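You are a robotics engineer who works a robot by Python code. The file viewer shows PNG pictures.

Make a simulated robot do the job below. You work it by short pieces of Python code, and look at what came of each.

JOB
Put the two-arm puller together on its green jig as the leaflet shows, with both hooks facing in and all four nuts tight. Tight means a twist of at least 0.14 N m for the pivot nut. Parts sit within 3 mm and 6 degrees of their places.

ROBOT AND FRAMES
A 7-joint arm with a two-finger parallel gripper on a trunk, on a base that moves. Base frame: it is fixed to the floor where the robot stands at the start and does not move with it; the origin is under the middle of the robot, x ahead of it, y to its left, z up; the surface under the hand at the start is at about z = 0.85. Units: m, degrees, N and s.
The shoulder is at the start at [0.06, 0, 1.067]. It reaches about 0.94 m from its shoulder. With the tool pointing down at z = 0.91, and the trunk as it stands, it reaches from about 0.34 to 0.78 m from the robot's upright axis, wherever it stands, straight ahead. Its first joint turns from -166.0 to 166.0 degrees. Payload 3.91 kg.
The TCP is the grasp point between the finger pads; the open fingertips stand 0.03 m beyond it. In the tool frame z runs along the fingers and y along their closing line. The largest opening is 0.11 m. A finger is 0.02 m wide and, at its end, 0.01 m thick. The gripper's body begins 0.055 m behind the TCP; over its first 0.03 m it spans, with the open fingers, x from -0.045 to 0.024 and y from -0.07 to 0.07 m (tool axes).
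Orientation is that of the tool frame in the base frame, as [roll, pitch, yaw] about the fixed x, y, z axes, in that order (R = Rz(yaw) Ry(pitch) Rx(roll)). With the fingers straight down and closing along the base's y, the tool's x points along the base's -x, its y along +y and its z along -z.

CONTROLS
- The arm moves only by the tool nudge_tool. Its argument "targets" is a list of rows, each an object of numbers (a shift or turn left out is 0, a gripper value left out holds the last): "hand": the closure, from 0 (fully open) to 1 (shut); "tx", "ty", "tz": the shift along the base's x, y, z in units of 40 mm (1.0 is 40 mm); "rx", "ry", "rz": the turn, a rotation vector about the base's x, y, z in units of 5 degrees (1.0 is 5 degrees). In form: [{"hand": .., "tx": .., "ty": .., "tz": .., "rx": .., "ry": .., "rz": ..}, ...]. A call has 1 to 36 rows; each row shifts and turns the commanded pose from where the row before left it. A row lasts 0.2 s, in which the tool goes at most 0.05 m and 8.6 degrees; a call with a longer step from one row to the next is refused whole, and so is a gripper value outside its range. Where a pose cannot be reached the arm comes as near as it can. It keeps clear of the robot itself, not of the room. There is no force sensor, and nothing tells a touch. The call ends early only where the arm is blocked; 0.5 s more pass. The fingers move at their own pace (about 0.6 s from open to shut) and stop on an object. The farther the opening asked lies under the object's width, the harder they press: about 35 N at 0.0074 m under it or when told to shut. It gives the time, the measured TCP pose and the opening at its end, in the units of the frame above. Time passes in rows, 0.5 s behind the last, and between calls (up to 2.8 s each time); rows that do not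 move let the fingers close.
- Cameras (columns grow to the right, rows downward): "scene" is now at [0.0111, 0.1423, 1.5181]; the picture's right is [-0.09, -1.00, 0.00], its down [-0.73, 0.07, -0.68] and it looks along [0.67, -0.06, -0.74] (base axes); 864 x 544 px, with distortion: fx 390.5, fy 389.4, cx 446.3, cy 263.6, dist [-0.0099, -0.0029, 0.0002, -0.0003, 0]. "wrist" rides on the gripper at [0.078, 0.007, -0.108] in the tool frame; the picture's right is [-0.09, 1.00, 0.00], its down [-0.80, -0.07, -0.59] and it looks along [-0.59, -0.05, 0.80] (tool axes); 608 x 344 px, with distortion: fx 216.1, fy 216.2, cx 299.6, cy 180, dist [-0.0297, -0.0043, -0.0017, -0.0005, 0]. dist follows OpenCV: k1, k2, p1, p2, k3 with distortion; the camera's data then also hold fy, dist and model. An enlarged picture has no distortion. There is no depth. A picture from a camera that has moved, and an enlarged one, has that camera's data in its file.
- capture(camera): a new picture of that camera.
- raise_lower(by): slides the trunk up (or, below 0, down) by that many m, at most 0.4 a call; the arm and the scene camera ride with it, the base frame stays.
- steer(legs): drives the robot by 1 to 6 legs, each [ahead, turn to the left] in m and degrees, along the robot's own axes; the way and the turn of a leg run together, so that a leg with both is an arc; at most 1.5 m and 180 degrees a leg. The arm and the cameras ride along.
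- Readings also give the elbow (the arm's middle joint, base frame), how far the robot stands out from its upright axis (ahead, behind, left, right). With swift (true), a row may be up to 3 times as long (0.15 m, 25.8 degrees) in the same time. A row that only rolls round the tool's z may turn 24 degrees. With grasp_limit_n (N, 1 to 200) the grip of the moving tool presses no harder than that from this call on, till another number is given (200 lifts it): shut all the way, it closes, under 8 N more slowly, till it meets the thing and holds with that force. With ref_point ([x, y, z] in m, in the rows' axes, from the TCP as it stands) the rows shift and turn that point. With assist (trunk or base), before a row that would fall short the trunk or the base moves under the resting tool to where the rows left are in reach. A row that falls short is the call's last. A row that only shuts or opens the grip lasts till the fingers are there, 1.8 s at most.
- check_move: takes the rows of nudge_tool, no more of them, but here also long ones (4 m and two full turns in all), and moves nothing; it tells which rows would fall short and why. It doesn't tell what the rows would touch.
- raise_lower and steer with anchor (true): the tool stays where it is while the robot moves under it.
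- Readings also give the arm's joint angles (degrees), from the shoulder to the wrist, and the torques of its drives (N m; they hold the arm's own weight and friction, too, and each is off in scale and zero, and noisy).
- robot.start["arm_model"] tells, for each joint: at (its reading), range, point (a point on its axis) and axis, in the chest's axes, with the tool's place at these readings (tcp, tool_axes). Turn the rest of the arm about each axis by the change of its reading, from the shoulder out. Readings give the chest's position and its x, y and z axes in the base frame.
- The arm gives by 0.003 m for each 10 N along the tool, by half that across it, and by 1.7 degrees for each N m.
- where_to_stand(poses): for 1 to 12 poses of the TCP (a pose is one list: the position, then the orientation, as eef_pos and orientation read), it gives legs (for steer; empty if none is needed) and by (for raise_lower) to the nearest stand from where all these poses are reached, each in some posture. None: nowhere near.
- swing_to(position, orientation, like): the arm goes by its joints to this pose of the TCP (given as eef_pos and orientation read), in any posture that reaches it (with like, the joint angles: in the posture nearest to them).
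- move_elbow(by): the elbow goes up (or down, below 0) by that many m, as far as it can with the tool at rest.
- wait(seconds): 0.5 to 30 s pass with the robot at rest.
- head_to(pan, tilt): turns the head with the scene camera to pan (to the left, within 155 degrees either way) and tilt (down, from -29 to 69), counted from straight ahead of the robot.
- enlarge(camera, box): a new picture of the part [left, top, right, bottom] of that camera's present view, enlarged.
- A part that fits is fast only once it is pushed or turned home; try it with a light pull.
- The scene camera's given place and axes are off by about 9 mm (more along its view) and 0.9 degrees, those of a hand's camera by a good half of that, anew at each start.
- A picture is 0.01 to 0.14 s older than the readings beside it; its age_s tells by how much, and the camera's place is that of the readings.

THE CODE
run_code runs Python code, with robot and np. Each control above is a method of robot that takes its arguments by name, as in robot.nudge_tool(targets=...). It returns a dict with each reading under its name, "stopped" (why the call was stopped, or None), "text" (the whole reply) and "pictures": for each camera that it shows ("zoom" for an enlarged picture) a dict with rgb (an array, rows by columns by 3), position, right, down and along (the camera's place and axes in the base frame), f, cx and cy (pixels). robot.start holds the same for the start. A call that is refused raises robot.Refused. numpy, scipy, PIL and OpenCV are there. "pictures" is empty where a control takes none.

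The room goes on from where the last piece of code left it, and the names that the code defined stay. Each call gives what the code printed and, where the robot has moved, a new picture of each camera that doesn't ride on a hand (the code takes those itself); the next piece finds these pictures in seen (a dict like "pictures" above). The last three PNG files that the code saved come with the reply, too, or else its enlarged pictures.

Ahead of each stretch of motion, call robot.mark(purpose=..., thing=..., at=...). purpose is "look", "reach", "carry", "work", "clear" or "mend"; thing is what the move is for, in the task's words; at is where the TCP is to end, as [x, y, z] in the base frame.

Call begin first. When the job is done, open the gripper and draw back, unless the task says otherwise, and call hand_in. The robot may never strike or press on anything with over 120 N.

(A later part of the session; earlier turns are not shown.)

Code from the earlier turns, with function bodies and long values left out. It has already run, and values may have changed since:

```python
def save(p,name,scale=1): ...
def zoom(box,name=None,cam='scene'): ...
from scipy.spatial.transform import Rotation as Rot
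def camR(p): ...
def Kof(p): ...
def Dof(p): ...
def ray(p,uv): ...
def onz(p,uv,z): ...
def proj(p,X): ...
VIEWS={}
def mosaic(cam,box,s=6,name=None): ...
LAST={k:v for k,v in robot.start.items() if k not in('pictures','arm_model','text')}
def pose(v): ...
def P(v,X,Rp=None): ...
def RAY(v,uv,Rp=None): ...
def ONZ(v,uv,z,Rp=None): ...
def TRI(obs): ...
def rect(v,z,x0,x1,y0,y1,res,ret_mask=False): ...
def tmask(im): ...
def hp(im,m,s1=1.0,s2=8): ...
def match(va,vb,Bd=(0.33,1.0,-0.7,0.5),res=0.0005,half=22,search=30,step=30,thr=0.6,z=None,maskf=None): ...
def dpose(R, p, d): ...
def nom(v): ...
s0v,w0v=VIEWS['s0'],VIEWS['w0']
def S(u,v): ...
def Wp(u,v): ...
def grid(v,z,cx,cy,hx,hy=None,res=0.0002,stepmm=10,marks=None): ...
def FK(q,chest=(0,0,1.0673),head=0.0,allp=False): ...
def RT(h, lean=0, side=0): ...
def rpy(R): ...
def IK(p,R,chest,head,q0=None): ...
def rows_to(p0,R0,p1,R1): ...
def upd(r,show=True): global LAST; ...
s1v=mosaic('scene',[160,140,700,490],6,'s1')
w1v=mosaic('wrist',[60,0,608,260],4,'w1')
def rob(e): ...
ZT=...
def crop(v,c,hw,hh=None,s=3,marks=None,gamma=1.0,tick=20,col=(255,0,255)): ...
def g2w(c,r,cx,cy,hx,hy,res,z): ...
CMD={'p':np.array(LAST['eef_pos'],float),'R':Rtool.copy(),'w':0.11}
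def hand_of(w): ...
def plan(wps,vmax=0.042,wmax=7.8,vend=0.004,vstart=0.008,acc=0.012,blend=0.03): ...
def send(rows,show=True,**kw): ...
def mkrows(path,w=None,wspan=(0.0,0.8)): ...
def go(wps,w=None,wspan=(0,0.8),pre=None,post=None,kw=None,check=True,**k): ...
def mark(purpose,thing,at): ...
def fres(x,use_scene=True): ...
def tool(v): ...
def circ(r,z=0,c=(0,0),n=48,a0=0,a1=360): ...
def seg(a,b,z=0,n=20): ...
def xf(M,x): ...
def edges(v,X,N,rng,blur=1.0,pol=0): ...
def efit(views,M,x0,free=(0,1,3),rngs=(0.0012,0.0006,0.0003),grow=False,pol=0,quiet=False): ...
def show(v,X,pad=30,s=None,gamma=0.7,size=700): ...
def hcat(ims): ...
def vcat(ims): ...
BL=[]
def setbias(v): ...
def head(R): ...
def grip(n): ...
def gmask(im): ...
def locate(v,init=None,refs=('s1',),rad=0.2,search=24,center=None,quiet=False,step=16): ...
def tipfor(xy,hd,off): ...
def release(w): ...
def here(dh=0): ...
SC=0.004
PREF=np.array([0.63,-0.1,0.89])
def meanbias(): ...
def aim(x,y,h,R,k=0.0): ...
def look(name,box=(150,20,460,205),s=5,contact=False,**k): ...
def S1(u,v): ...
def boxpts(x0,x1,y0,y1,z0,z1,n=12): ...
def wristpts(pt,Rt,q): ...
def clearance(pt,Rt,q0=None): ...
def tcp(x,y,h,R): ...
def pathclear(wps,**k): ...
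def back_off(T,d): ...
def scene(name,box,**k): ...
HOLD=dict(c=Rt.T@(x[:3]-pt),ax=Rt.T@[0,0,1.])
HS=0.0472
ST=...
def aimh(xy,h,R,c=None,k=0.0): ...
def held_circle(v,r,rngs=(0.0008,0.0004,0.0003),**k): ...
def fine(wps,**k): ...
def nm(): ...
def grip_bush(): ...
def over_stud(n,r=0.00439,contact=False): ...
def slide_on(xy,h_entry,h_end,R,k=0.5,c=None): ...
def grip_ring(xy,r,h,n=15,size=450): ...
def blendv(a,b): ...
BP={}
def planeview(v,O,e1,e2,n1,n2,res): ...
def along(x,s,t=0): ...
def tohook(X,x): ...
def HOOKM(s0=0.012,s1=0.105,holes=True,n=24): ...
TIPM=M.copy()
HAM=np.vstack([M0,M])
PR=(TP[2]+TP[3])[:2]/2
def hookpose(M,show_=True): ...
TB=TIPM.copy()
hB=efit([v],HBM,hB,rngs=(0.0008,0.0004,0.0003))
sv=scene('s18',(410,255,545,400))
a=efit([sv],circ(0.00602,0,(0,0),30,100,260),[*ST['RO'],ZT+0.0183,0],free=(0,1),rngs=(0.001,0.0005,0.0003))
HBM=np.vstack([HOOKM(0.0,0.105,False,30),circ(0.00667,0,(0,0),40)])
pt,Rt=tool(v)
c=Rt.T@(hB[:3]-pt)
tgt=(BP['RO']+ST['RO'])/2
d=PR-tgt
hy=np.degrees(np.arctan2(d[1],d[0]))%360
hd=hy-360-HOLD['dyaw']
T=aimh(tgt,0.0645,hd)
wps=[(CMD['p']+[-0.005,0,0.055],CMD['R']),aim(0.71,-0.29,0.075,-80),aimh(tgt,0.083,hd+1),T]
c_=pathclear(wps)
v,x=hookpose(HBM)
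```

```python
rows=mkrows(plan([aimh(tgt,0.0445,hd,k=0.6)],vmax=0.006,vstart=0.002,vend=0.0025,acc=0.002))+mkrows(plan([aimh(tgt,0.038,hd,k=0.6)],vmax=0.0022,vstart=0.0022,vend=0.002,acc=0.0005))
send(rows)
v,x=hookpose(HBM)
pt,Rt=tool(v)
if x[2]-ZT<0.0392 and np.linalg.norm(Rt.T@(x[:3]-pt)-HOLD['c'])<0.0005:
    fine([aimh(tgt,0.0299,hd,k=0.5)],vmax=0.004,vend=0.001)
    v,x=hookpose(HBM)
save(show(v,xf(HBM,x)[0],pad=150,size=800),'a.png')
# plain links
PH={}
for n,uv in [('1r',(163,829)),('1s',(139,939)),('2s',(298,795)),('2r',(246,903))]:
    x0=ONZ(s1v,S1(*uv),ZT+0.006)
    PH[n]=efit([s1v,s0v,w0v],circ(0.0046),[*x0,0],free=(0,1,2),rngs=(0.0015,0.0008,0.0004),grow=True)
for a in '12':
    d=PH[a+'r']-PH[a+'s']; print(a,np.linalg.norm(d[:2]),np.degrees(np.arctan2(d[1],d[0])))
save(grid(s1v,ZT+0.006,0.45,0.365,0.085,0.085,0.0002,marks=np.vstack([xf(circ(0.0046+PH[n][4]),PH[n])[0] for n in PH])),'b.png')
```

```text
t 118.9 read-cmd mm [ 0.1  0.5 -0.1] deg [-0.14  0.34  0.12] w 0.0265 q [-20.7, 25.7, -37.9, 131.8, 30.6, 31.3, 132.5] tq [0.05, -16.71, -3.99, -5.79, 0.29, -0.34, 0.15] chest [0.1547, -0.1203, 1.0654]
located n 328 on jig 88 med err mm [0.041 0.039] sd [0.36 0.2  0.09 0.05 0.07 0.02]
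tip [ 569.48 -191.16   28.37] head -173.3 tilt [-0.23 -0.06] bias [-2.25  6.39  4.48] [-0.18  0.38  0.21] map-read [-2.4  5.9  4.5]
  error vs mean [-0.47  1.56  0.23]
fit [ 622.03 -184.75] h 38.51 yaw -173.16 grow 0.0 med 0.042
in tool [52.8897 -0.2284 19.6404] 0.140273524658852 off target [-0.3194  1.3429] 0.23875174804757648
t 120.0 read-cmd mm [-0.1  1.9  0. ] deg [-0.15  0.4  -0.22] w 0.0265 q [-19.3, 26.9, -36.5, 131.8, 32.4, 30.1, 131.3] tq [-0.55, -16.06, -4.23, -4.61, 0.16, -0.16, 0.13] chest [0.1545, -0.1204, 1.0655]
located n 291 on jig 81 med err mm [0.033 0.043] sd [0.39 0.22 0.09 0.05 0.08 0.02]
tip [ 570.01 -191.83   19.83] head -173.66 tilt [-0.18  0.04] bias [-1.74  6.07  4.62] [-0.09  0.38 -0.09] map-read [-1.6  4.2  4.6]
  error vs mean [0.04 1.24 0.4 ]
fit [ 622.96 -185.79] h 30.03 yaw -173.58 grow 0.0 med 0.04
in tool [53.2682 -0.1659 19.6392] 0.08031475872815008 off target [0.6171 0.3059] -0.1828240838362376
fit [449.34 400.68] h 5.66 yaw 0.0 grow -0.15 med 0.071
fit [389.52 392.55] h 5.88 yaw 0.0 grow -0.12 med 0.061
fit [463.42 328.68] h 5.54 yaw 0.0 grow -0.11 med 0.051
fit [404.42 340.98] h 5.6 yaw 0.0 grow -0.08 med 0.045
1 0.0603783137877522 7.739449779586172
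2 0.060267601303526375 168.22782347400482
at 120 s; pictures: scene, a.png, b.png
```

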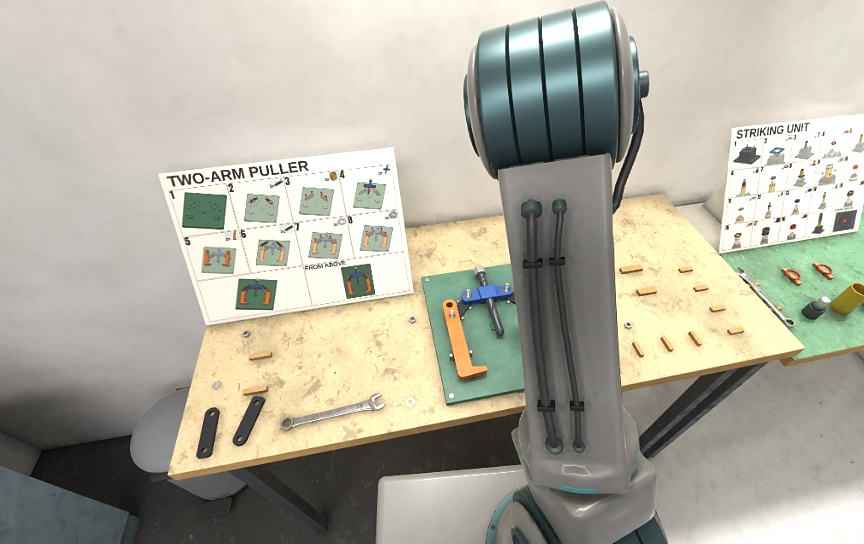

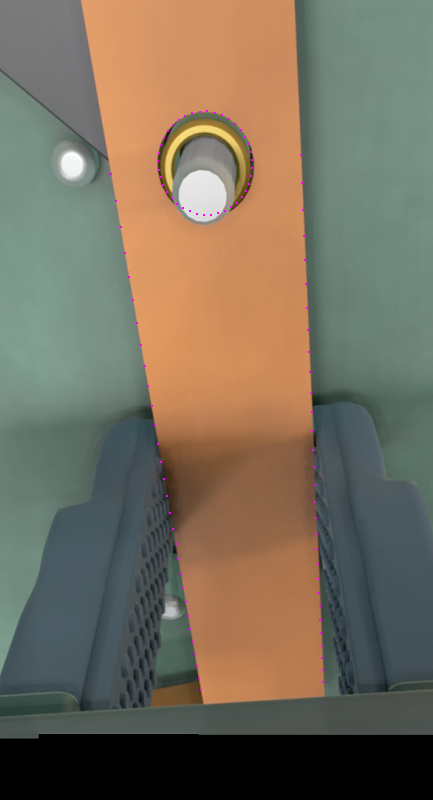

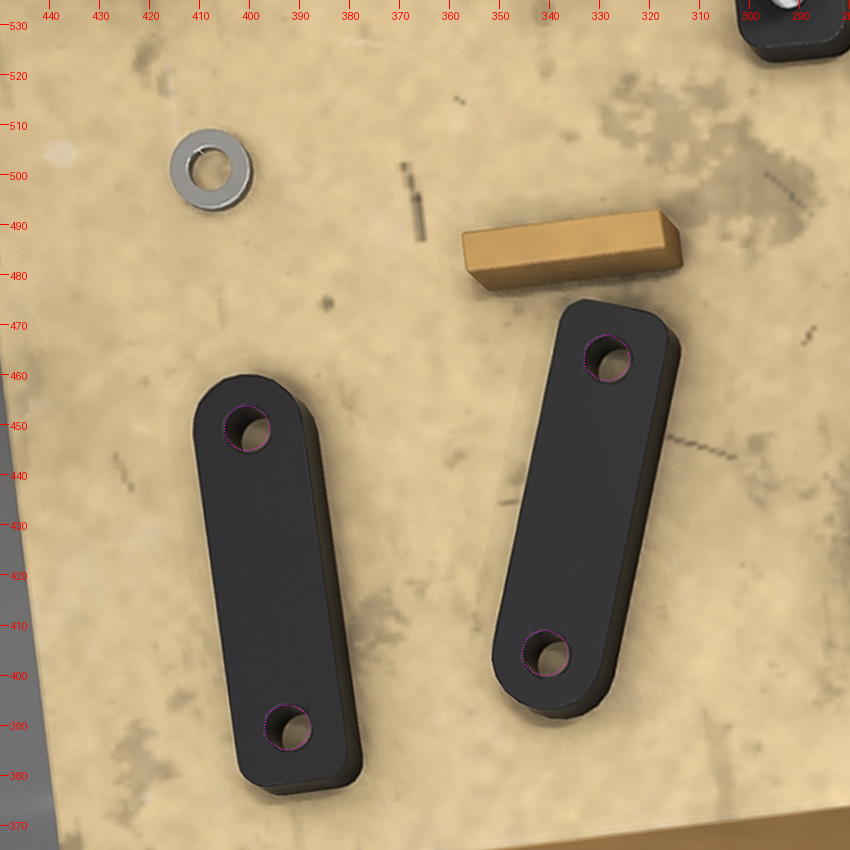

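```python
def linkpose(a):
    d=PH[a+'r']-PH[a+'s']; return np.array([*(PH[a+'r']+PH[a+'s'])[:2]/2,ZT+0.006,np.degrees(np.arctan2(d[1],d[0]))])
l2=linkpose('2')
T=aim(*l2[:2],0.0016,l2[3]-180)
wps=[here(0.052),aim(0.50,0.08,0.075,-90),back_off(T,0.055),T]
c=pathclear(wps); assert c.min()>=12
mark('clear','right hook arm',here(0.05)[0])
send(release(0.038),show=False)
mark('reach','plain link (right)',T[0])
r=go(wps,vend=0.002,acc=0.009,blend=0.025,wmax=8.2)
v=look(nm(),box=(130,10,480,225))
PLM=np.vstack([seg((-0.034,-0.01104),(0.03,-0.01104)),seg((0.03,0.01104),(-0.034,0.01104)),circ(0.0045,0,(0.03012,0),30),circ(0.0045,0,(-0.03012,0),30)])
l2=efit([v],PLM,l2,rngs=(0.0008,0.0004,0.0003))
save(show(v,xf(PLM,l2)[0],pad=150,size=800),'a.png')
sv=scene('s19',(410,255,590,400)); save(sv,'b.png',1.1)
```

```text
clearance leaflet/wall mm [162 255] rows 27
t 126.2 read-cmd mm [-0.5  0.6 -1.1] deg [-0.02 -0.19 -0.15] w 0.0378 q [-61.3, 37.6, 2.7, 106.0, -3.1, 36.4, 78.2] tq [-0.54, -22.31, -1.62, -6.04, 0.19, -0.16, 0.2] chest [0.1544, -0.12, 1.0654]
located n 162 on jig 0 med err mm [0.058 0.043] sd [0.38 0.24 0.1  0.05 0.06 0.02]
tip [433.39 335.31   0.84] head -11.76 tilt [ 0.31 -0.  ] bias [-3.01  7.42  3.39] [-0.08 -0.28 -0.11] map-read [-2.5  6.8  4.5]
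  error vs mean [-0.68  0.48 -0.75]
fit [433.72 334.66] h 6.0 yaw 168.1 grow 0.0 med 0.036
located n 489 on jig 256 med err mm [0.04 0.03] sd [0.13 0.11 0.05 0.09 0.11 0.04]
at 126 s; pictures: scene, a.png, b.png
```

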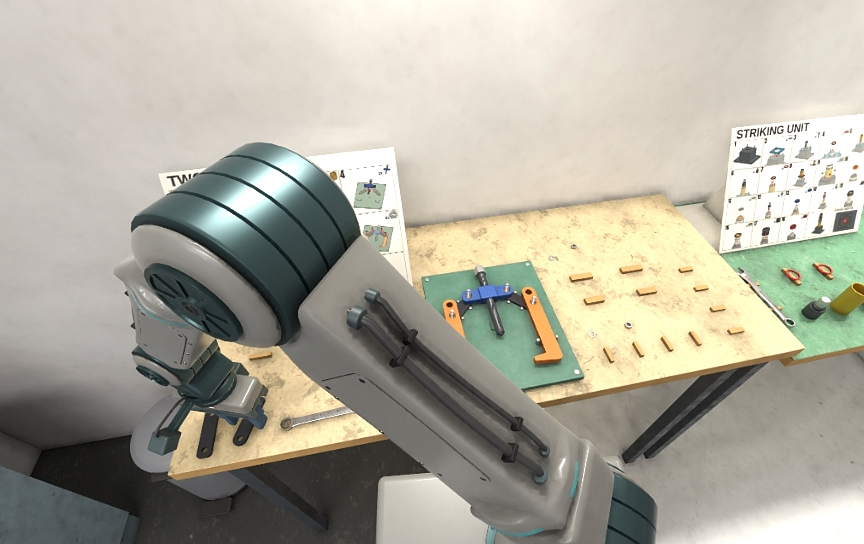

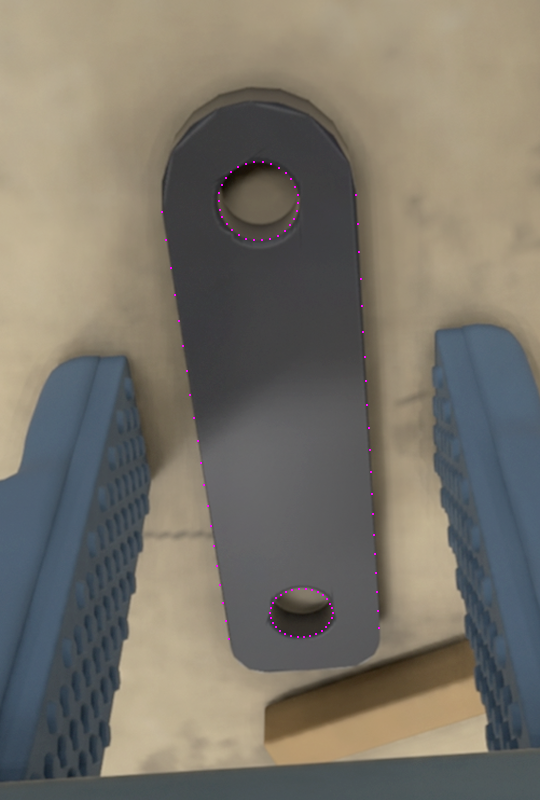

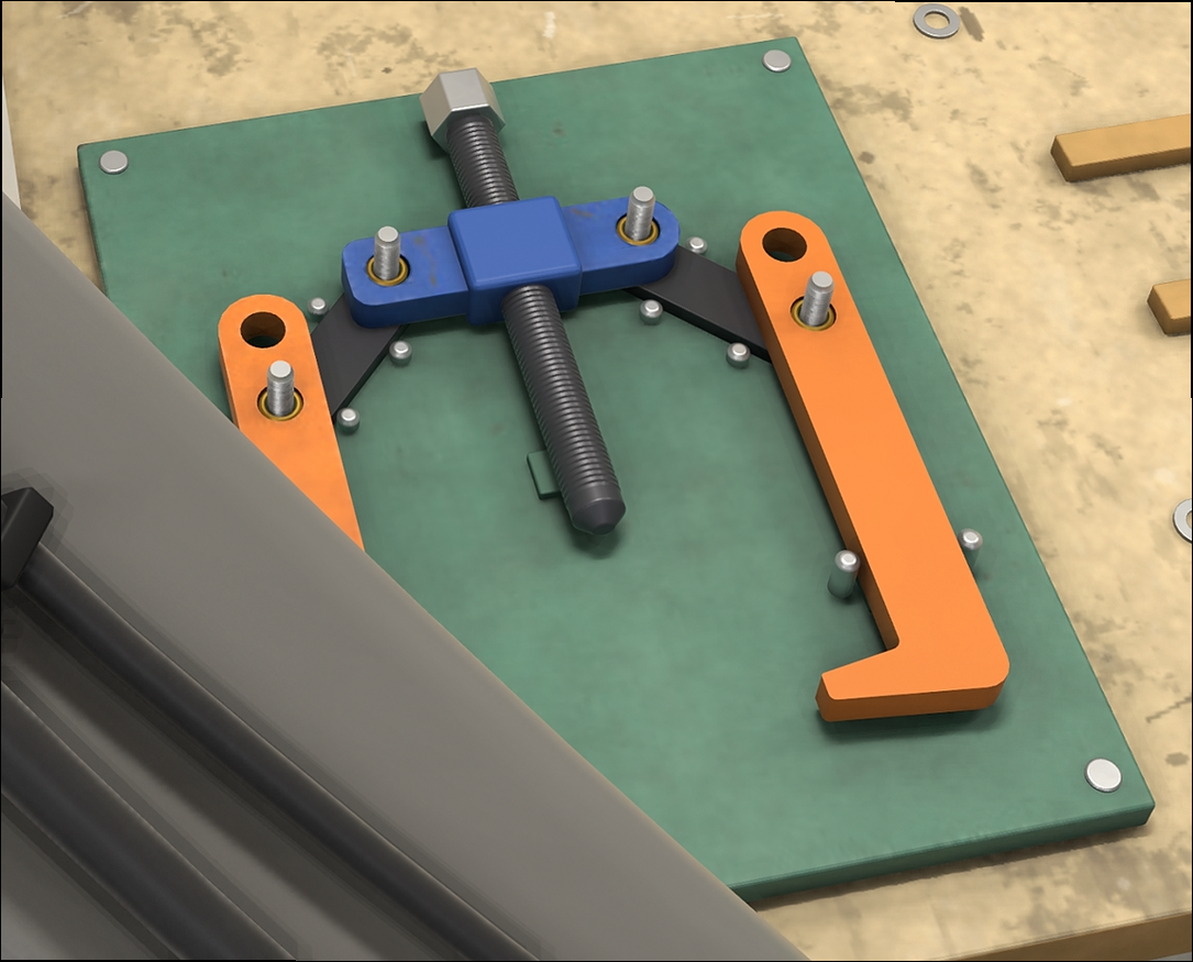

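```python
for n in ST:
    a=efit([sv],circ(0.003),[*ST[n],ZT+0.0471,0],free=(0,1),rngs=(0.001,0.0005,0.0003)); ST[n]=a[:2]
PLM=np.vstack([seg((-0.034,-0.01104),(0.03,-0.01104),-0.0004),seg((0.03,0.01104),(-0.034,0.01104),-0.0004),circ(0.0045,-0.0004,(0.03012,0),30),circ(0.0045,-0.0004,(-0.03012,0),30)])
def grip_link(l0):
    CMD['w']=0; send([dict(hand=1.0)],grasp_limit_n=25)
    v=look(nm(),box=(130,10,480,225),contact=True)
    pt,Rt=tool(v); c=Rt.T@(l0[:3]-pt); c[1]=0; dy=180*round((l0[3]-head(Rt))/180)
    x=efit([v],PLM,[*(pt+Rt@c)[:2],ZT+0.006,head(Rt)+dy],rngs=(0.0006,0.0004,0.0003))
    HOLD.update(c=Rt.T@(x[:3]-pt),dyaw=x[3]-head(Rt)); print(HOLD['c']*1000,HOLD['dyaw'])
    assert abs(HOLD['dyaw']-dy)<0.5 and abs(HOLD['c'][1])<0.0004 and abs(LAST['width']-0.0217)<0.001
    return show(v,xf(PLM,x)[0],pad=60,size=700)
im=grip_link(l2)
tgt=(ST['RI']+ST['RO'])/2; d=ST['RO']-ST['RI']; hy=np.degrees(np.arctan2(d[1],d[0]))%360; hd=hy-HOLD['dyaw']; print(hd,np.linalg.norm(d))
T=aimh(tgt,HS+0.006+0.0035,hd)
wps=[here(0.06),aimh(tgt,0.078,hd-1),T]
c_=pathclear(wps); assert c_.min()>=12
mark('carry','plain link (right)',aimh(tgt,0.0363,hd)[0])
r=go(wps,vend=0.001,acc=0.007,blend=0.02)
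v,x=hookpose(PLM)
save(hcat([im,show(v,np.vstack([xf(PLM,x)[0]]+[circ(0.003,ZT+HS,ST[n])[:,:3] for n in ('RI','RO')]),pad=100,size=800)]),'a.png')
```

```text
fit [ 659.71 -138.47] h 47.1 yaw 0.0 grow 0.0 med 0.017
fit [602.36 -21.67] h 47.1 yaw 0.0 grow 0.0 med 0.003
fit [ 622.69 -185.98] h 47.1 yaw 0.0 grow 0.0 med 0.007
fit [650.05 -58.35] h 47.1 yaw 0.0 grow 0.0 med 0.004
t 127.6 read-cmd mm [ 0.6  2.3 -1.5] deg [-0.12 -0.17 -0.15] w 0.0214 q [-61.3, 37.6, 2.7, 105.9, -3.2, 36.5, 78.2] tq [-0.43, -22.01, -1.38, -5.71, 0.17, -0.3, 0.14] chest [0.1545, -0.1202, 1.0654]
located n 200 on jig 0 med err mm [0.054 0.044] sd [0.35 0.24 0.1  0.05 0.06 0.02]
tip [433.53 335.8    0.85] head -11.76 tilt [ 0.3  -0.01] bias [-2.87  7.91  3.4 ] [-0.09 -0.27 -0.11] map-read [-3.4  5.6  4.9]
  error vs mean [-0.51  0.95 -0.71]
fit [434.11 335.58] h 6.0 yaw 168.11 grow 0.0 med 0.039
[-0.6404 -0.0891 24.8561] 179.8732780080696
52.20399869243104 0.06022853505517331
clearance leaflet/wall mm [133 214] rows 19
t 132.2 read-cmd mm [-1.1  2.5 -2.2] deg [-0.08  0.01 -0.22] w 0.0214 q [13.7, 25.0, 8.6, 119.3, -5.8, 36.1, -52.9] tq [-1.15, -18.33, -1.18, -5.7, 0.03, -0.16, 0.23] chest [0.1544, -0.1202, 1.0654]
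located n 410 on jig 159 med err mm [0.048 0.043] sd [0.21 0.2  0.1  0.05 0.04 0.02]
tip [ 639.52 -160.42   50.16] head 52.11 tilt [0.01 0.15] bias [-2.75  7.15  2.91] [ 0.07  0.   -0.22] map-read [-1.7  4.6  5.1]
  error vs mean [-1.22  2.17 -1.39]
fit [ 639.95 -159.99] h 55.3 yaw 232.0 grow 0.0 med 0.039
in tool [-0.6115 -0.0728 24.8561] 179.89500816223082 off target [-1.2499  2.2312] -0.07700683144796017
at 132 s; pictures: scene, a.png
```

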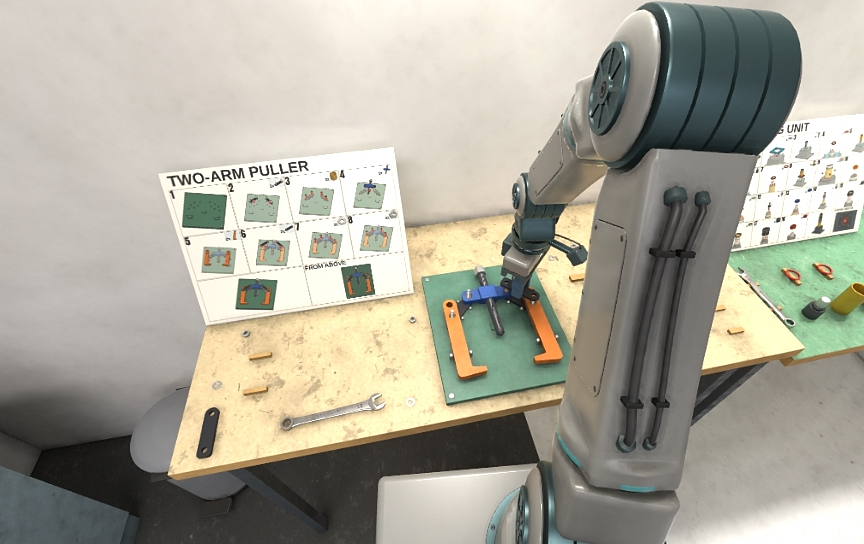

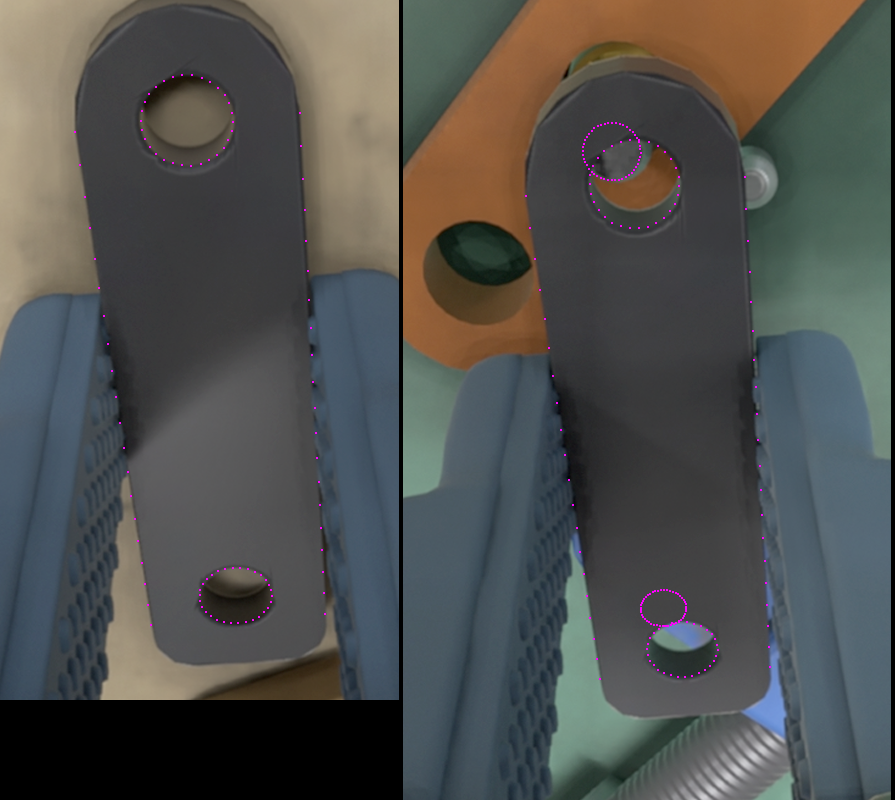

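```python
for b in BL:
    e=(b['b']-SC*(b['pt']-PREF))*1000
    print(round(b['rd']['t']),(b['pt'][:2]*1000).round(0),e.round(1),((b['pt']-b['rd']['eef_pos']-SC*(b['pt']-PREF))*1000).round(1),b['rd']['chest position'][2],b['rd']['joint angles'][2])
fine([aimh(tgt,HS+0.006+0.0018,hd,k=0.65)],vmax=0.002,vend=0.0008,vstart=0.001,acc=0.0005)
v,x=hookpose(PLM)
save(show(v,np.vstack([xf(PLM,x)[0]]+[circ(0.003,ZT+HS,ST[n])[:,:3] for n in ('RI','RO')]),pad=100,size=600),'a.png')
```

```text
9 [811. -68.] [-2.7  4.6  5. ] [-0.5  4.6  4.4] 1.0673 1.3
12 [813. -72.] [-2.4  5.   4.7] [-2.3  5.1  4.8] 1.0673 0.9
16 [ 641. -162.] [-2.1  5.1  3.9] [-0.3  5.4  4.1] 1.0673 -22.9
17 [ 641. -162.] [-1.9  5.2  4.6] [-2.   5.3  3.8] 1.0673 -21.9
23 [567. 298.] [-1.9  6.2  4. ] [-1.2  4.7  5.2] 1.0669 11.0
25 [568. 294.] [-1.   4.9  4.5] [0.2 5.7 4.4] 1.0669 10.3
28 [627. -39.] [-0.8  6.1  4. ] [-1.3  4.8  4.8] 1.0669 -2.1
29 [626. -40.] [-1.7  5.7  5. ] [-1.3  4.4  4.5] 1.0669 -2.0
34 [832.   6.] [-1.   4.5  3.9] [-2.2  3.1  4.9] 1.0669 23.6
35 [832.   7.] [-1.6  4.7  4.2] [-1.8  4.4  5.1] 1.0669 23.6
38 [ 617. -196.] [-3.1  4.8  4.2] [-0.8  3.8  4.2] 1.067 48.6
38 [ 619. -195.] [-1.6  5.4  3.9] [-2.7  4.8  4.9] 1.067 48.1
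39 [ 618. -196.] [-1.9  4.6  4.4] [-1.8  2.9  3.2] 1.067 47.5
41 [ 617. -196.] [-2.3  4.7  5. ] [-2.8  4.7  4.8] 1.067 44.6
45 [870. -12.] [-1.8  4.9  4.5] [-1.7  5.3  5.7] 1.067 3.2
46 [871. -12.] [-1.4  5.4  4.1] [-1.5  5.3  5.8] 1.067 3.1
50 [ 655. -148.] [-2.   4.6  4.6] [-3.2  3.9  4.3] 1.067 43.9
52 [ 654. -147.] [-2.6  4.8  4.6] [-3.   4.   4.1] 1.067 40.5
57 [549. 430.] [-1.4  5.9  4. ] [-0.7  5.   5.5] 1.0673 15.8
58 [549. 430.] [-1.1  6.1  4.5] [-0.7  4.9  5.5] 1.0673 15.8
62 [650. -58.] [-1.8  5.5  3.9] [-1.3  5.4  3.8] 1.0671 12.3
64 [651. -59.] [-1.7  4.8  4.3] [-1.2  6.2  6.2] 1.0671 11.4
68 [578. 343.] [-0.3  4.9  4.3] [-1.1  4.7  4.8] 1.0673 12.2
70 [578. 344.] [-0.2  5.6  4.4] [-0.6  5.2  4.5] 1.0673 12.0
74 [605. -22.] [-1.   5.   3.5] [-1.9  4.4  3.9] 1.0673 9.6
76 [604. -21.] [-1.9  5.7  4. ] [-2.2  4.2  5.3] 1.0673 8.9
81 [573. 163.] [-1.4  5.8  4.5] [-0.4  5.1  4. ] 1.0673 -5.7
82 [573. 163.] [-1.6  5.7  4.9] [-0.3  5.1  4.1] 1.0673 -5.7
83 [573. 163.] [-0.8  6.   3.6] [-0.3  5.5  5. ] 1.0673 -6.0
87 [651. -98.] [-1.5  6.6  3.2] [-2.2  4.8  4.8] 1.0673 6.8
89 [650. -99.] [-2.3  6.2  3.5] [-2.5  4.5  4.7] 1.0673 6.3
90 [650. -98.] [-2.2  6.5  3.8] [-1.5  4.5  4.4] 1.0673 6.1
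91 [650. -99.] [-2.   5.5  4.7] [-1.3  4.6  4.5] 1.0673 6.0
96 [ 865. -209.] [-1.1  5.4  3.2] [-0.8  4.6  4. ] 1.0673 -14.5
96 [ 865. -210.] [-0.9  5.3  3.3] [-0.8  4.7  4.1] 1.0673 -14.5
101 [549. -27.] [-1.7  6.4  1.8] [-2.1  4.2  4.4] 1.0654 7.3
102 [550. -27.] [-1.2  6.5  4. ] [-1.9  5.5  4.2] 1.0654 6.8
104 [549. -28.] [-1.7  6.1  4. ] [-3.1  5.6  4.8] 1.0654 6.5
105 [550. -28.] [-1.3  5.9  4.8] [-2.9  4.   4.7] 1.0655 6.7
110 [ 854. -380.] [-1.6  4.7  3.6] [-1.   4.9  4.5] 1.0654 2.5
110 [ 854. -380.] [-1.4  5.   3.5] [-1.   4.9  4.5] 1.0654 2.5
117 [ 569. -192.] [-2.   5.8  3.3] [-0.8  4.3  4.4] 1.0654 -41.6
119 [ 570. -191.] [-2.   6.8  4.4] [-2.2  6.2  4.5] 1.0654 -37.9
120 [ 570. -192.] [-1.5  6.4  4.6] [-1.4  4.5  4.5] 1.0655 -36.5
126 [433. 335.] [-2.2  5.7  3.4] [-1.7  5.1  4.5] 1.0654 2.7
128 [433. 336.] [-2.1  6.2  3.4] [-2.6  3.9  4.9] 1.0654 2.7
132 [ 640. -160.] [-2.8  7.4  2.7] [-1.7  4.8  5. ] 1.0654 8.6
t 133.1 read-cmd mm [-1.4 -0.3 -1.5] deg [ 0.08  0.08 -0.29] w 0.0214 q [14.1, 25.2, 8.5, 119.1, -5.8, 36.2, -53.3] tq [-0.02, -18.69, -1.38, -6.11, 0.14, -0.2, 0.11] chest [0.1547, -0.1204, 1.0654]
located n 401 on jig 135 med err mm [0.039 0.035] sd [0.22 0.2  0.11 0.05 0.04 0.02]
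tip [ 640.59 -164.05   49.34] head 52.06 tilt [-0.03  0.18] bias [-2.45  4.9   2.88] [ 0.2   0.04 -0.33] map-read [-1.1  5.2  4.4]
  error vs mean [-0.92 -0.06 -1.42]
fit [ 641.2  -163.44] h 54.48 yaw 232.03 grow 0.0 med 0.058
in tool [-0.8681 -0.0942 24.8566] 179.976432433693 off target [ 0.0012 -1.2225] -0.04269004280300237
at 133 s; pictures: scene, a.png
```

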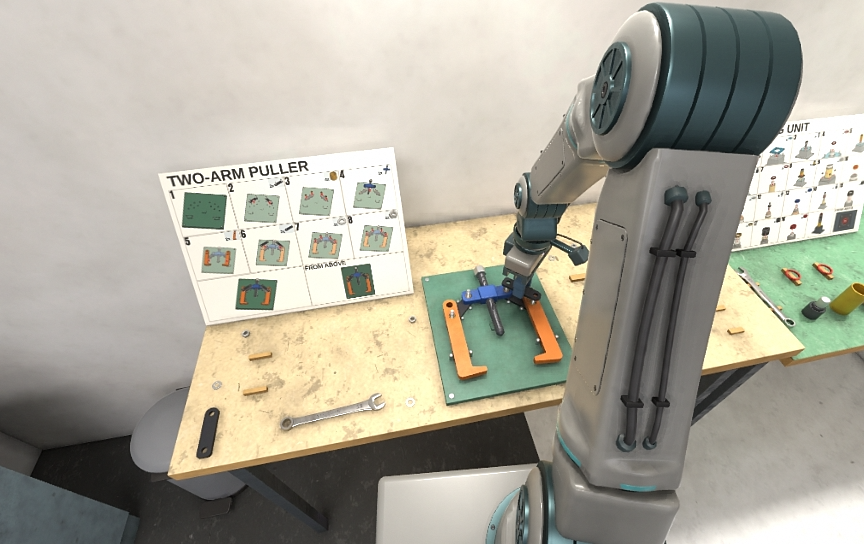

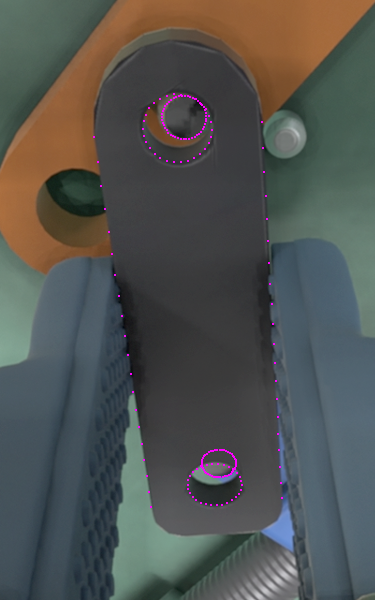

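```python
def localbias(X):
    B=np.array([b['b']-SC*(b['pt']-PREF) for b in BL]); r=np.array([b['r'] for b in BL]); pts=np.array([b['pt'] for b in BL])
    w=(np.exp(-np.sum((pts[:,:2]-X[:2])**2,1)/2/0.13**2)+0.04)*np.exp(-np.arange(len(BL))[::-1]/30.)*np.array([b.get('wt',1.) for b in BL])
    return (B*w[:,None]).sum(0)/w.sum(),(r*w[:,None]).sum(0)/w.sum()
def meanbias():
    mb,mr=localbias(CMD['p']); return mb,mr,None,None
def aim(x,y,h,R,k=0.0):
    if np.isscalar(R): R=RT(R)
    X=np.array([x,y,ZT+h])-R@[0,0,0.03]
    mb,mr=localbias(X); last=BL[-1]
    b=mb+SC*(X-PREF)+k*(last['b']-SC*(last['pt']-PREF)-mb)
    r=mr+k*(last['r']-mr)
    return (X-b,Rot.from_rotvec(-r,degrees=True).as_matrix()@R)
print(meanbias())
fine([aimh(tgt,HS+0.006+0.0012,hd,k=0.2),aimh(tgt,HS+0.006-0.0035,hd,k=0.2)],vmax=0.0015,vend=0.0012,vstart=0.001,acc=0.0005,blend=0.0003)
PLM2=np.vstack([PLM[:40],circ(0.01104,-0.0004,(0.03012,0),16,-70,70),seg((-0.04116,0.005),(-0.04116,-0.005),-0.0004,n=12)])
v,x=hookpose(PLM2)
save(show(v,np.vstack([xf(PLM2,x)[0]]+[circ(0.003,ZT+HS,ST[n])[:,:3] for n in ('RI','RO')]),pad=100,size=700),'a.png')
```

```text
(array([-0.002 ,  0.0058,  0.0038]), array([-0.014 ,  0.0976, -0.1306]), None, None)
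t 134.3 read-cmd mm [-1.4  0.8 -2.1] deg [ 0.11  0.02 -0.27] w 0.0214 q [14.0, 25.8, 8.4, 119.4, -6.0, 35.3, -53.1] tq [0.38, -18.59, -1.17, -5.66, 0.14, -0.19, 0.13] chest [0.1546, -0.1203, 1.0654]
located n 376 on jig 141 med err mm [0.037 0.037] sd [0.22 0.2  0.11 0.05 0.04 0.02]
tip [ 639.85 -163.06   43.72] head 52.08 tilt [0.02 0.15] bias [-2.92  4.96  2.93] [ 0.18  0.07 -0.29] map-read [-1.6  4.2  5. ]
  error vs mean [-1.   -0.59 -1.05]
fit [ 640.3  -162.62] h 48.87 yaw 232.02 grow 0.0 med 0.028
in tool [-0.639  -0.0828 24.8561] 179.93447326714318 off target [-0.8975 -0.3955] -0.05906139824625711
at 134 s; pictures: scene, a.png
```

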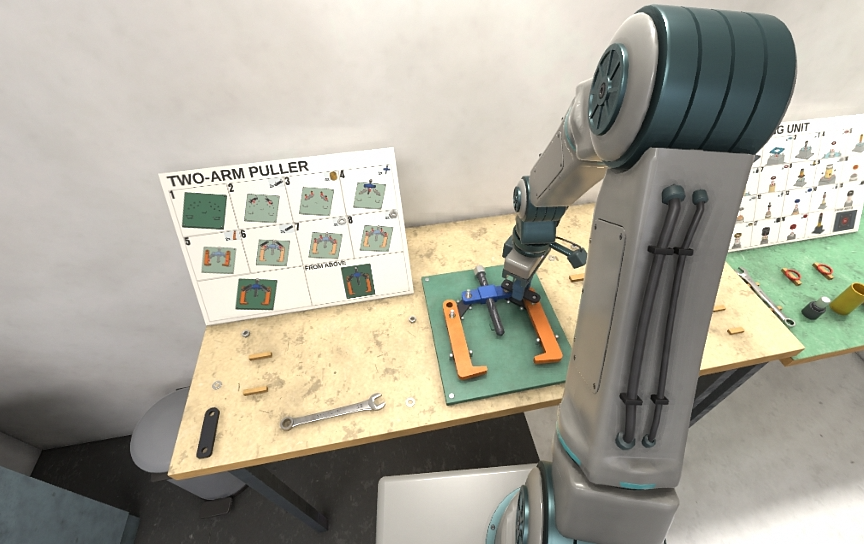

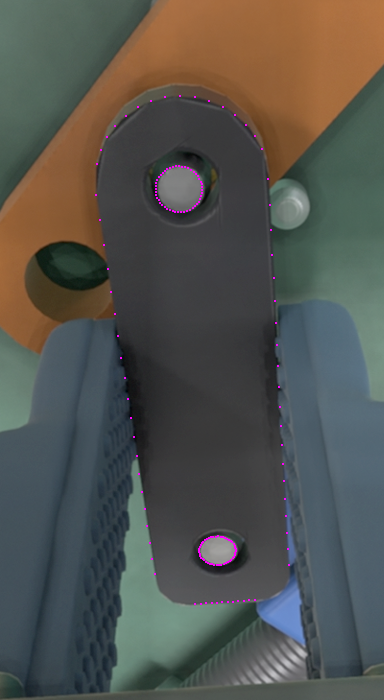

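```python
fine([aimh(tgt,0.0361,hd,k=0.4)],vmax=0.005,vend=0.001)
v,x=hookpose(PLM2); pt,Rt=tool(v)
ims=[show(v,xf(PLM2,x)[0],pad=100,size=700)]
assert x[2]-ZT<0.0372 and np.linalg.norm(Rt.T@(x[:3]-pt)-HOLD['c'])<0.0006
l1=linkpose('1')
T=aim(*l1[:2],0.0016,l1[3])
wps=[here(0.042),back_off(T,0.065),T]
c=pathclear(wps); assert c.min()>=12
mark('clear','plain link (right)',here(0.04)[0])
send(release(0.034),show=False)
mark('reach','plain link (left)',T[0])
r=go(wps,vend=0.002,acc=0.009,blend=0.02)
v=look(nm(),box=(130,10,480,225))
PLM3=np.vstack([PLM2,PLM[40:]])
l1=efit([v],PLM3,l1,rngs=(0.0008,0.0004,0.0003))
ims.append(show(v,xf(PLM3,l1)[0],pad=150,size=700)); save(hcat(ims),'a.png')
sv=scene('s20',(410,255,590,400)); save(sv,'b.png',1.1)
```

```text
t 135.5 read-cmd mm [-1.8  0.9 -1.9] deg [ 0.07  0.08 -0.31] w 0.0214 q [13.6, 27.3, 8.1, 119.6, -6.4, 33.5, -52.7] tq [-0.72, -17.87, -1.0, -5.07, 0.3, -0.35, 0.23] chest [0.1545, -0.1203, 1.0654]
located n 275 on jig 112 med err mm [0.04  0.039] sd [0.28 0.23 0.12 0.06 0.05 0.02]
tip [ 640.31 -162.78   31.16] head 52.06 tilt [-0.    0.13] bias [-2.78  5.11  3.66] [ 0.21  0.09 -0.35] map-read [-1.   4.3  5.5]
  error vs mean [-0.79 -0.39 -0.19]
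fit [ 640.78 -162.34] h 36.3 yaw 231.97 grow 0.0 med 0.028
in tool [-0.6493 -0.0977 24.8561] 179.91003268281432 off target [-0.415  -0.1167] -0.10702668012669392
clearance leaflet/wall mm [126 214] rows 21
t 140.7 read-cmd mm [-0.4  0.8 -2. ] deg [-0.15 -0.21  0.15] w 0.0342 q [-62.5, 43.2, 6.9, 94.7, -7.2, 42.5, 65.4] tq [-0.77, -20.34, -1.53, -5.04, 0.05, -0.28, 0.17] chest [0.1535, -0.1211, 1.0651]
located n 110 on jig 0 med err mm [0.048 0.044] sd [0.8  0.88 0.49 0.16 0.11 0.1 ]
tip [419.49 396.71   0.92] head 8.09 tilt [0.24 0.13] bias [-2.6  7.8  3.1] [ 0.06 -0.33  0.24] map-read [-2.2  7.   5.1]
  error vs mean [-0.07  0.03 -0.68]
fit [419.59 396.5 ] h 6.0 yaw 7.8 grow 0.0 med 0.043
located n 529 on jig 286 med err mm [0.046 0.028] sd [0.12 0.1  0.05 0.09 0.1  0.03]
at 141 s; pictures: scene, a.png, b.png
```

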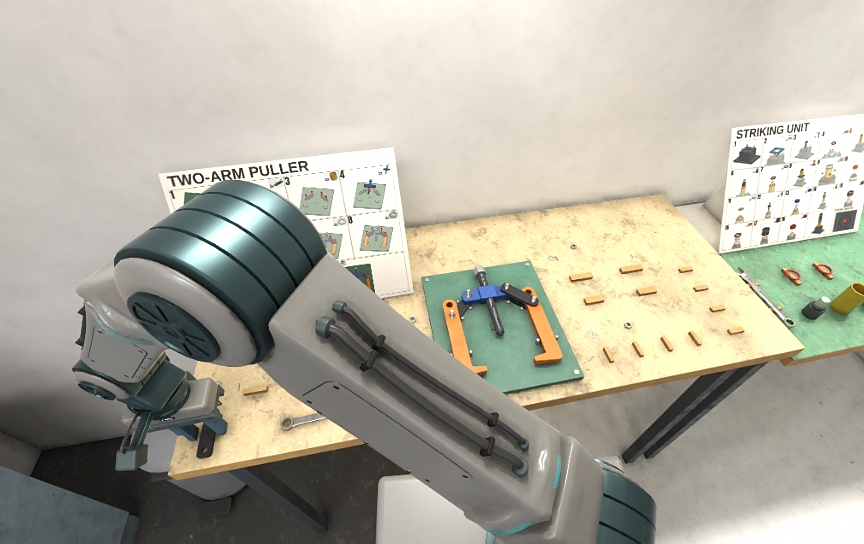

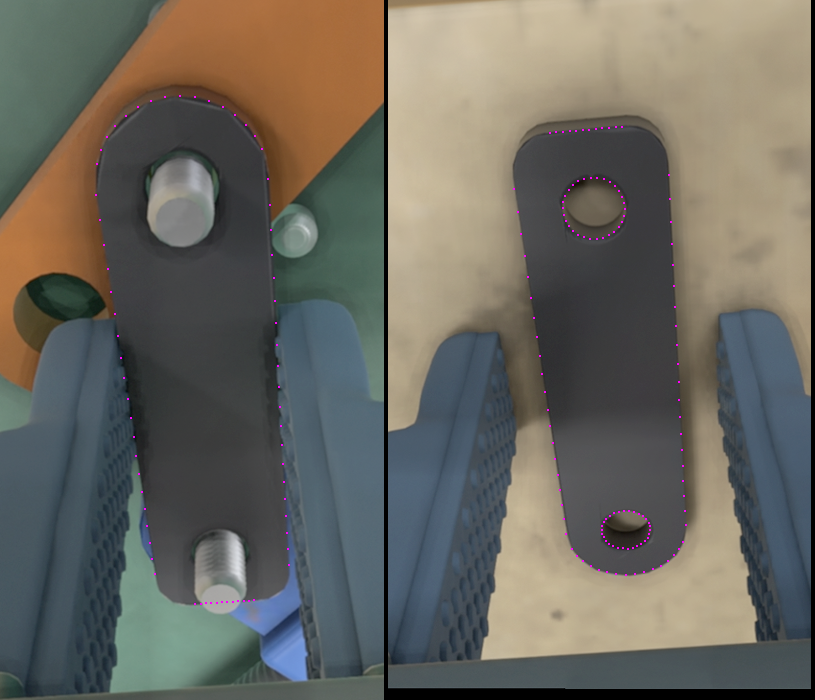

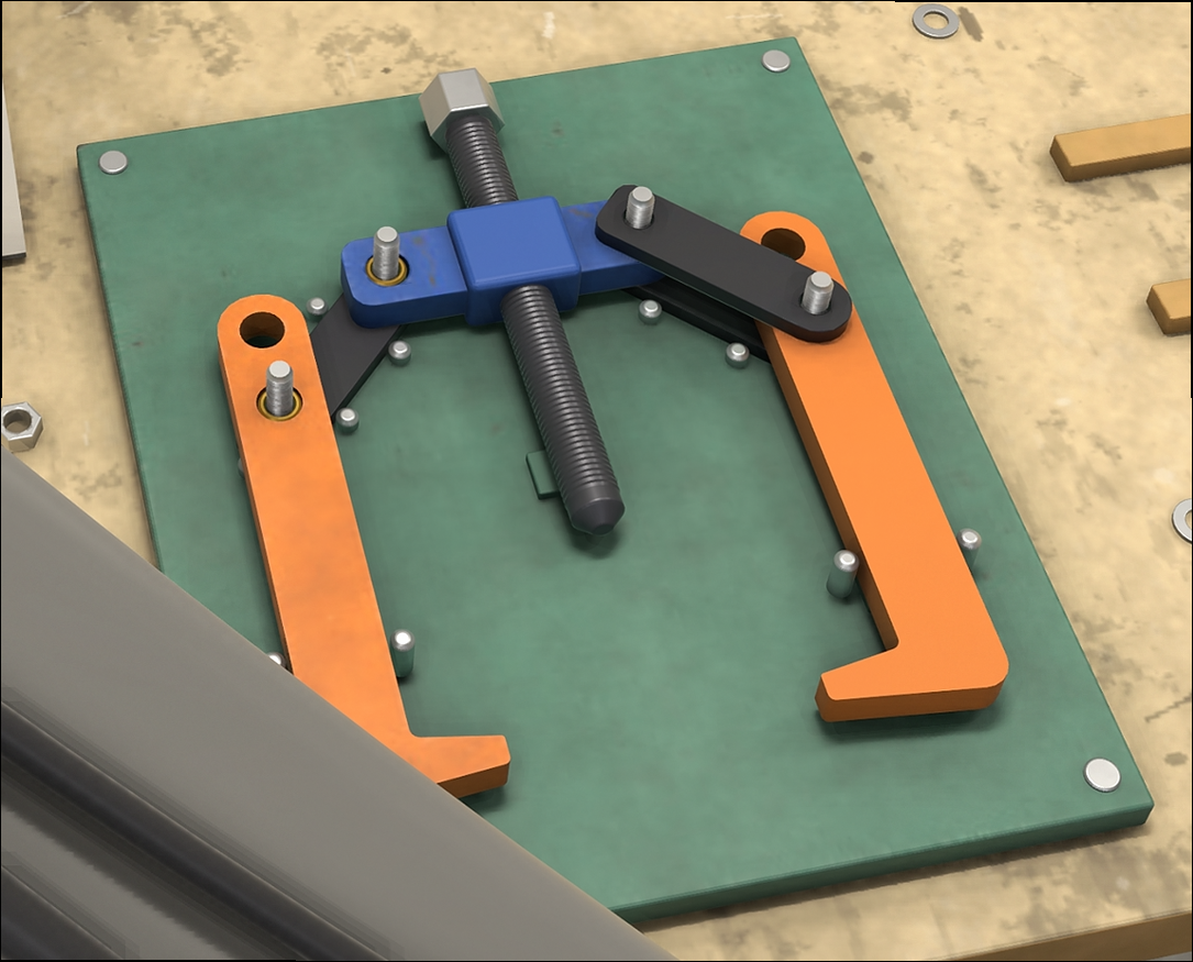

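```python
print((sv['p']-VIEWS['s19']['p'])*1000,Rot.from_matrix(sv['R']@VIEWS['s19']['R'].T).as_rotvec(degrees=True))
for n in ST:
    a=efit([sv],circ(0.003),[*ST[n],ZT+0.0471,0],free=(0,1),rngs=(0.001,0.0005,0.0003)); ST[n]=a[:2]
PLM=PLM3
im=grip_link(l1)
tgt=(ST['LI']+ST['LO'])/2; d=ST['LI']-ST['LO']; hy=np.degrees(np.arctan2(d[1],d[0]))%360; hd=hy-360-HOLD['dyaw']; print(hd,np.linalg.norm(d))
T=aimh(tgt,HS+0.006+0.003,hd)
wps=[here(0.06),aimh(tgt,0.078,hd+1),T]
c_=pathclear(wps); assert c_.min()>=12
mark('carry','plain link (left)',aimh(tgt,0.0363,hd)[0])
r=go(wps,vend=0.001,acc=0.007,blend=0.02)
v,x=hookpose(PLM2)
save(hcat([im,show(v,np.vstack([xf(PLM,x)[0]]+[circ(0.003,ZT+HS,ST[n])[:,:3] for n in ('LI','LO')]),pad=100,size=800)]),'a.png')
```

```text
[-0.3101 -0.4592  0.0939] [ 0.0171 -0.0141  0.0031]
fit [ 659.72 -138.47] h 47.1 yaw 0.0 grow 0.0 med 0.002
fit [602.35 -21.7 ] h 47.1 yaw 0.0 grow 0.0 med 0.003
fit [ 622.66 -185.98] h 47.1 yaw 0.0 grow 0.0 med 0.004
fit [650.03 -58.34] h 47.1 yaw 0.0 grow 0.0 med 0.002
t 142.0 read-cmd mm [-0.3  1.  -2. ] deg [ 0.03 -0.08  0.05] w 0.0216 q [-62.5, 43.3, 7.0, 94.5, -7.1, 42.6, 65.3] tq [0.25, -20.72, -0.73, -6.1, 0.3, -0.29, 0.12] chest [0.1536, -0.1212, 1.065]
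located n 115 on jig 0 med err mm [0.056 0.034] sd [0.87 0.95 0.51 0.17 0.11 0.1 ]
tip [419.51 396.93   0.94] head 8.11 tilt [0.17 0.16] bias [-2.54  8.    3.12] [ 0.09 -0.26  0.25] map-read [-2.3  7.   5.1]
  error vs mean [ 0.    0.23 -0.51]
fit [419.5  396.82] h 6.0 yaw 8.05 grow 0.0 med 0.06
[ 0.009  -0.0914 24.9439] -0.05210651995725257
-37.48939300425627 0.0601310640146783
clearance leaflet/wall mm [ 93 214] rows 17
t 146.4 read-cmd mm [-0.8  0.3 -3.4] deg [-0.41 -0.13  0.03] w 0.0216 q [-17.2, 24.0, -8.6, 121.2, 5.4, 35.1, 42.7] tq [-0.3, -18.02, -1.88, -6.73, 0.23, -0.11, 0.1] chest [0.1538, -0.121, 1.065]
located n 315 on jig 149 med err mm [0.052 0.048] sd [0.29 0.2  0.12 0.06 0.06 0.02]
tip [625.62 -40.72  49.37] head -37.29 tilt [ 0.13 -0.45] bias [-2.65  5.47  2.19] [-0.46 -0.06  0.04] map-read [-1.8  5.2  5.5]
  error vs mean [-0.69 -0.53 -1.76]
fit [625.59 -40.83] h 54.43 yaw -37.43 grow 0.0 med 0.038
in tool [-0.0671 -0.1332 24.9446] -0.1386137520861439 off target [-0.6083 -0.8147] 0.1129271088693713
at 146 s; pictures: scene, a.png
```

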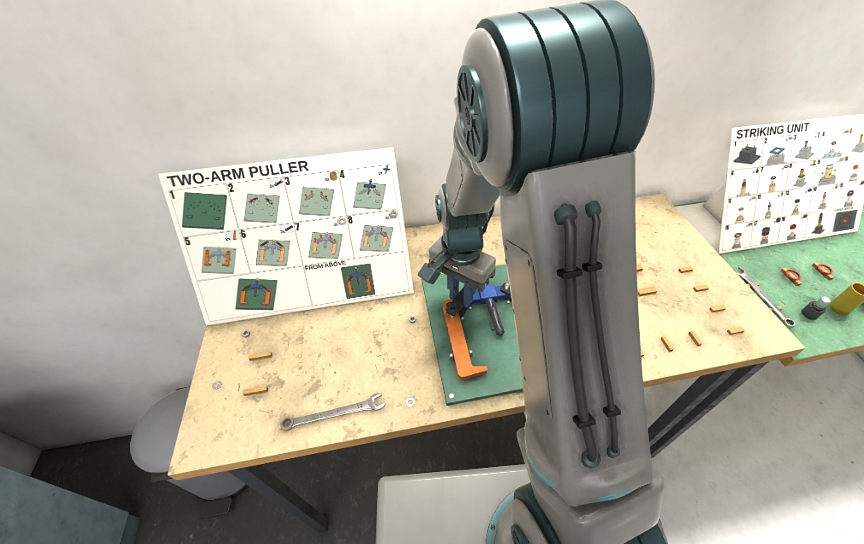

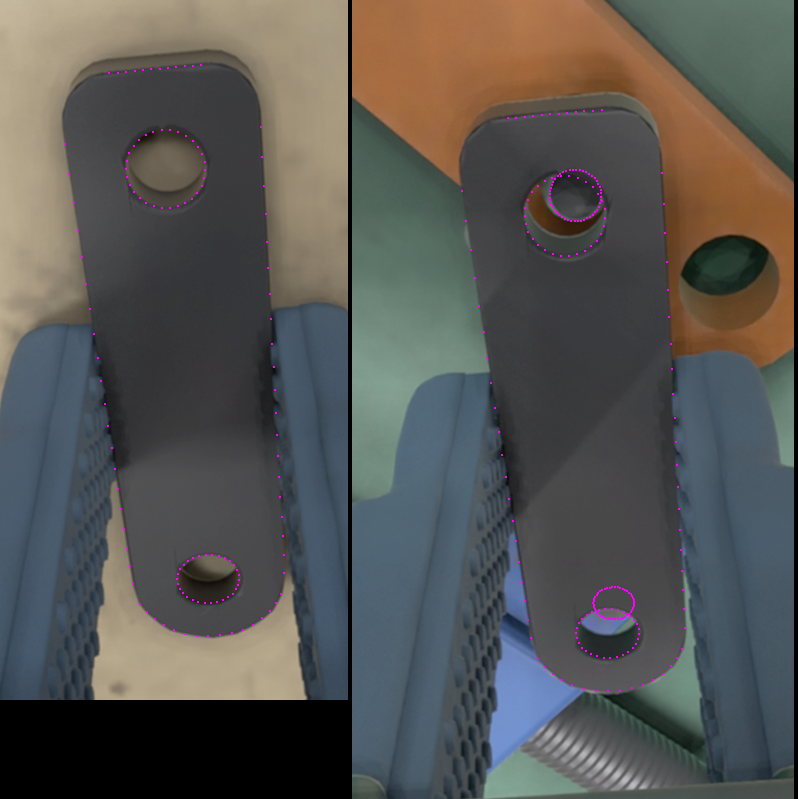

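```python
fine([aimh(tgt,HS+0.006+0.0012,hd,k=0.5),aimh(tgt,HS+0.006-0.0035,hd,k=0.5)],vmax=0.0015,vend=0.0012,vstart=0.001,acc=0.0005,blend=0.0003)
v,x=hookpose(PLM2); pt,Rt=tool(v)
ims=[show(v,xf(PLM2,x)[0],pad=100,size=700)]
if x[2]-ZT<0.051 and np.linalg.norm(Rt.T@(x[:3]-pt)-HOLD['c'])<0.0005:
    fine([aimh(tgt,0.0361,hd,k=0.4)],vmax=0.005,vend=0.001)
    v,x=hookpose(PLM2); ims.append(show(v,xf(PLM2,x)[0],pad=100,size=700))
WA={}
WM=np.vstack([circ(0.00803),circ(0.00422)])
def near_views(xy,maxd=0.13):
    o=[]
    for n,vv in VIEWS.items():
        if vv['cam']!='wrist' or 'X' not in vv: continue
        uv=P(vv,[*xy,ZT]); H,W=vv['rgb'].shape[:2]
        if np.linalg.norm(vv['p'][:2]-xy)<maxd and 60<uv[0]<W-60 and 60<uv[1]<H-200: o.append(n)
    return o
for n,uv in [('w1',(179,741)),('w2',(760,792)),('w3',(1184,359)),('w4',(1305,587))]:
    x0=ONZ(s1v,S1(*uv),ZT+0.0016); print(n,near_views(x0[:2]))
    WA[n]=efit([s1v,s0v,w0v],WM,[*x0,0],free=(0,1),rngs=(0.0012,0.0006,0.0003))
vv=VIEWS['w22']
x=efit([vv,s1v],circ(0.008),WA['w1'],free=(0,1,2),rngs=(0.0005,0.0003),grow=True)
ims.append(show(vv,xf(WM,x)[0],pad=30,size=500))
save(hcat(ims),'a.png')
```

```text
t 147.6 read-cmd mm [ 0.   0.4 -2.6] deg [-0.17 -0.06  0.14] w 0.0216 q [-16.5, 24.7, -8.0, 121.3, 6.2, 34.2, 41.9] tq [0.38, -18.42, -2.14, -5.89, 0.24, -0.25, 0.14] chest [0.1538, -0.121, 1.065]
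located n 285 on jig 142 med err mm [0.054 0.06 ] sd [0.32 0.23 0.13 0.06 0.06 0.03]
tip [626.31 -40.03  43.47] head -37.29 tilt [0.16 0.08] bias [-2.35  5.59  1.81] [-0.17 -0.17  0.15] map-read [-2.4  5.2  4.4]
  error vs mean [-0.34 -0.36 -1.98]
fit [626.28 -40.2 ] h 48.52 yaw -37.38 grow 0.0 med 0.048
in tool [-0.0882 -0.1407 24.9439] -0.09096796544474728 off target [ 0.0897 -0.183 ] 0.1573037691259742
t 148.9 read-cmd mm [ 0.5  0.9 -1.3] deg [-0.02 -0.1   0.18] w 0.0216 q [-16.2, 26.2, -7.7, 121.7, 6.6, 32.3, 41.5] tq [-0.12, -16.66, -2.55, -5.14, 0.22, -0.25, 0.09] chest [0.1537, -0.1209, 1.065]
located n 202 on jig 101 med err mm [0.052 0.067] sd [0.39 0.28 0.16 0.07 0.07 0.03]
tip [626.09 -40.23  31.18] head -37.3 tilt [0.2 0. ] bias [-2.43  5.52  3.  ] [-0.1  -0.24  0.18] map-read [-2.9  4.6  4.3]
  error vs mean [-0.39 -0.41 -0.59]
fit [626.04 -40.33] h 36.24 yaw -37.39 grow 0.0 med 0.04
in tool [-0.0335 -0.1043 24.944 ] -0.0860034099660254 off target [-0.1542 -0.3178] 0.15491861409805097
w1 ['w6', 'w21', 'w22', 'w25', 'w26']
fit [503.68 410.71] h 1.6 yaw 0.0 grow 0.0 med 0.025
w2 []
fit [447.27  63.85] h 1.6 yaw 0.0 grow 0.0 med 0.059
w3 []
fit [ 767.36 -266.07] h 1.6 yaw 0.0 grow 0.0 med 0.023
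w4 []
fit [ 558.78 -292.72] h 1.6 yaw 0.0 grow 0.0 med 0.027
fit [503.68 410.9 ] h 1.39 yaw 0.0 grow -0.09 med 0.049
at 149 s; pictures: scene, a.png
```

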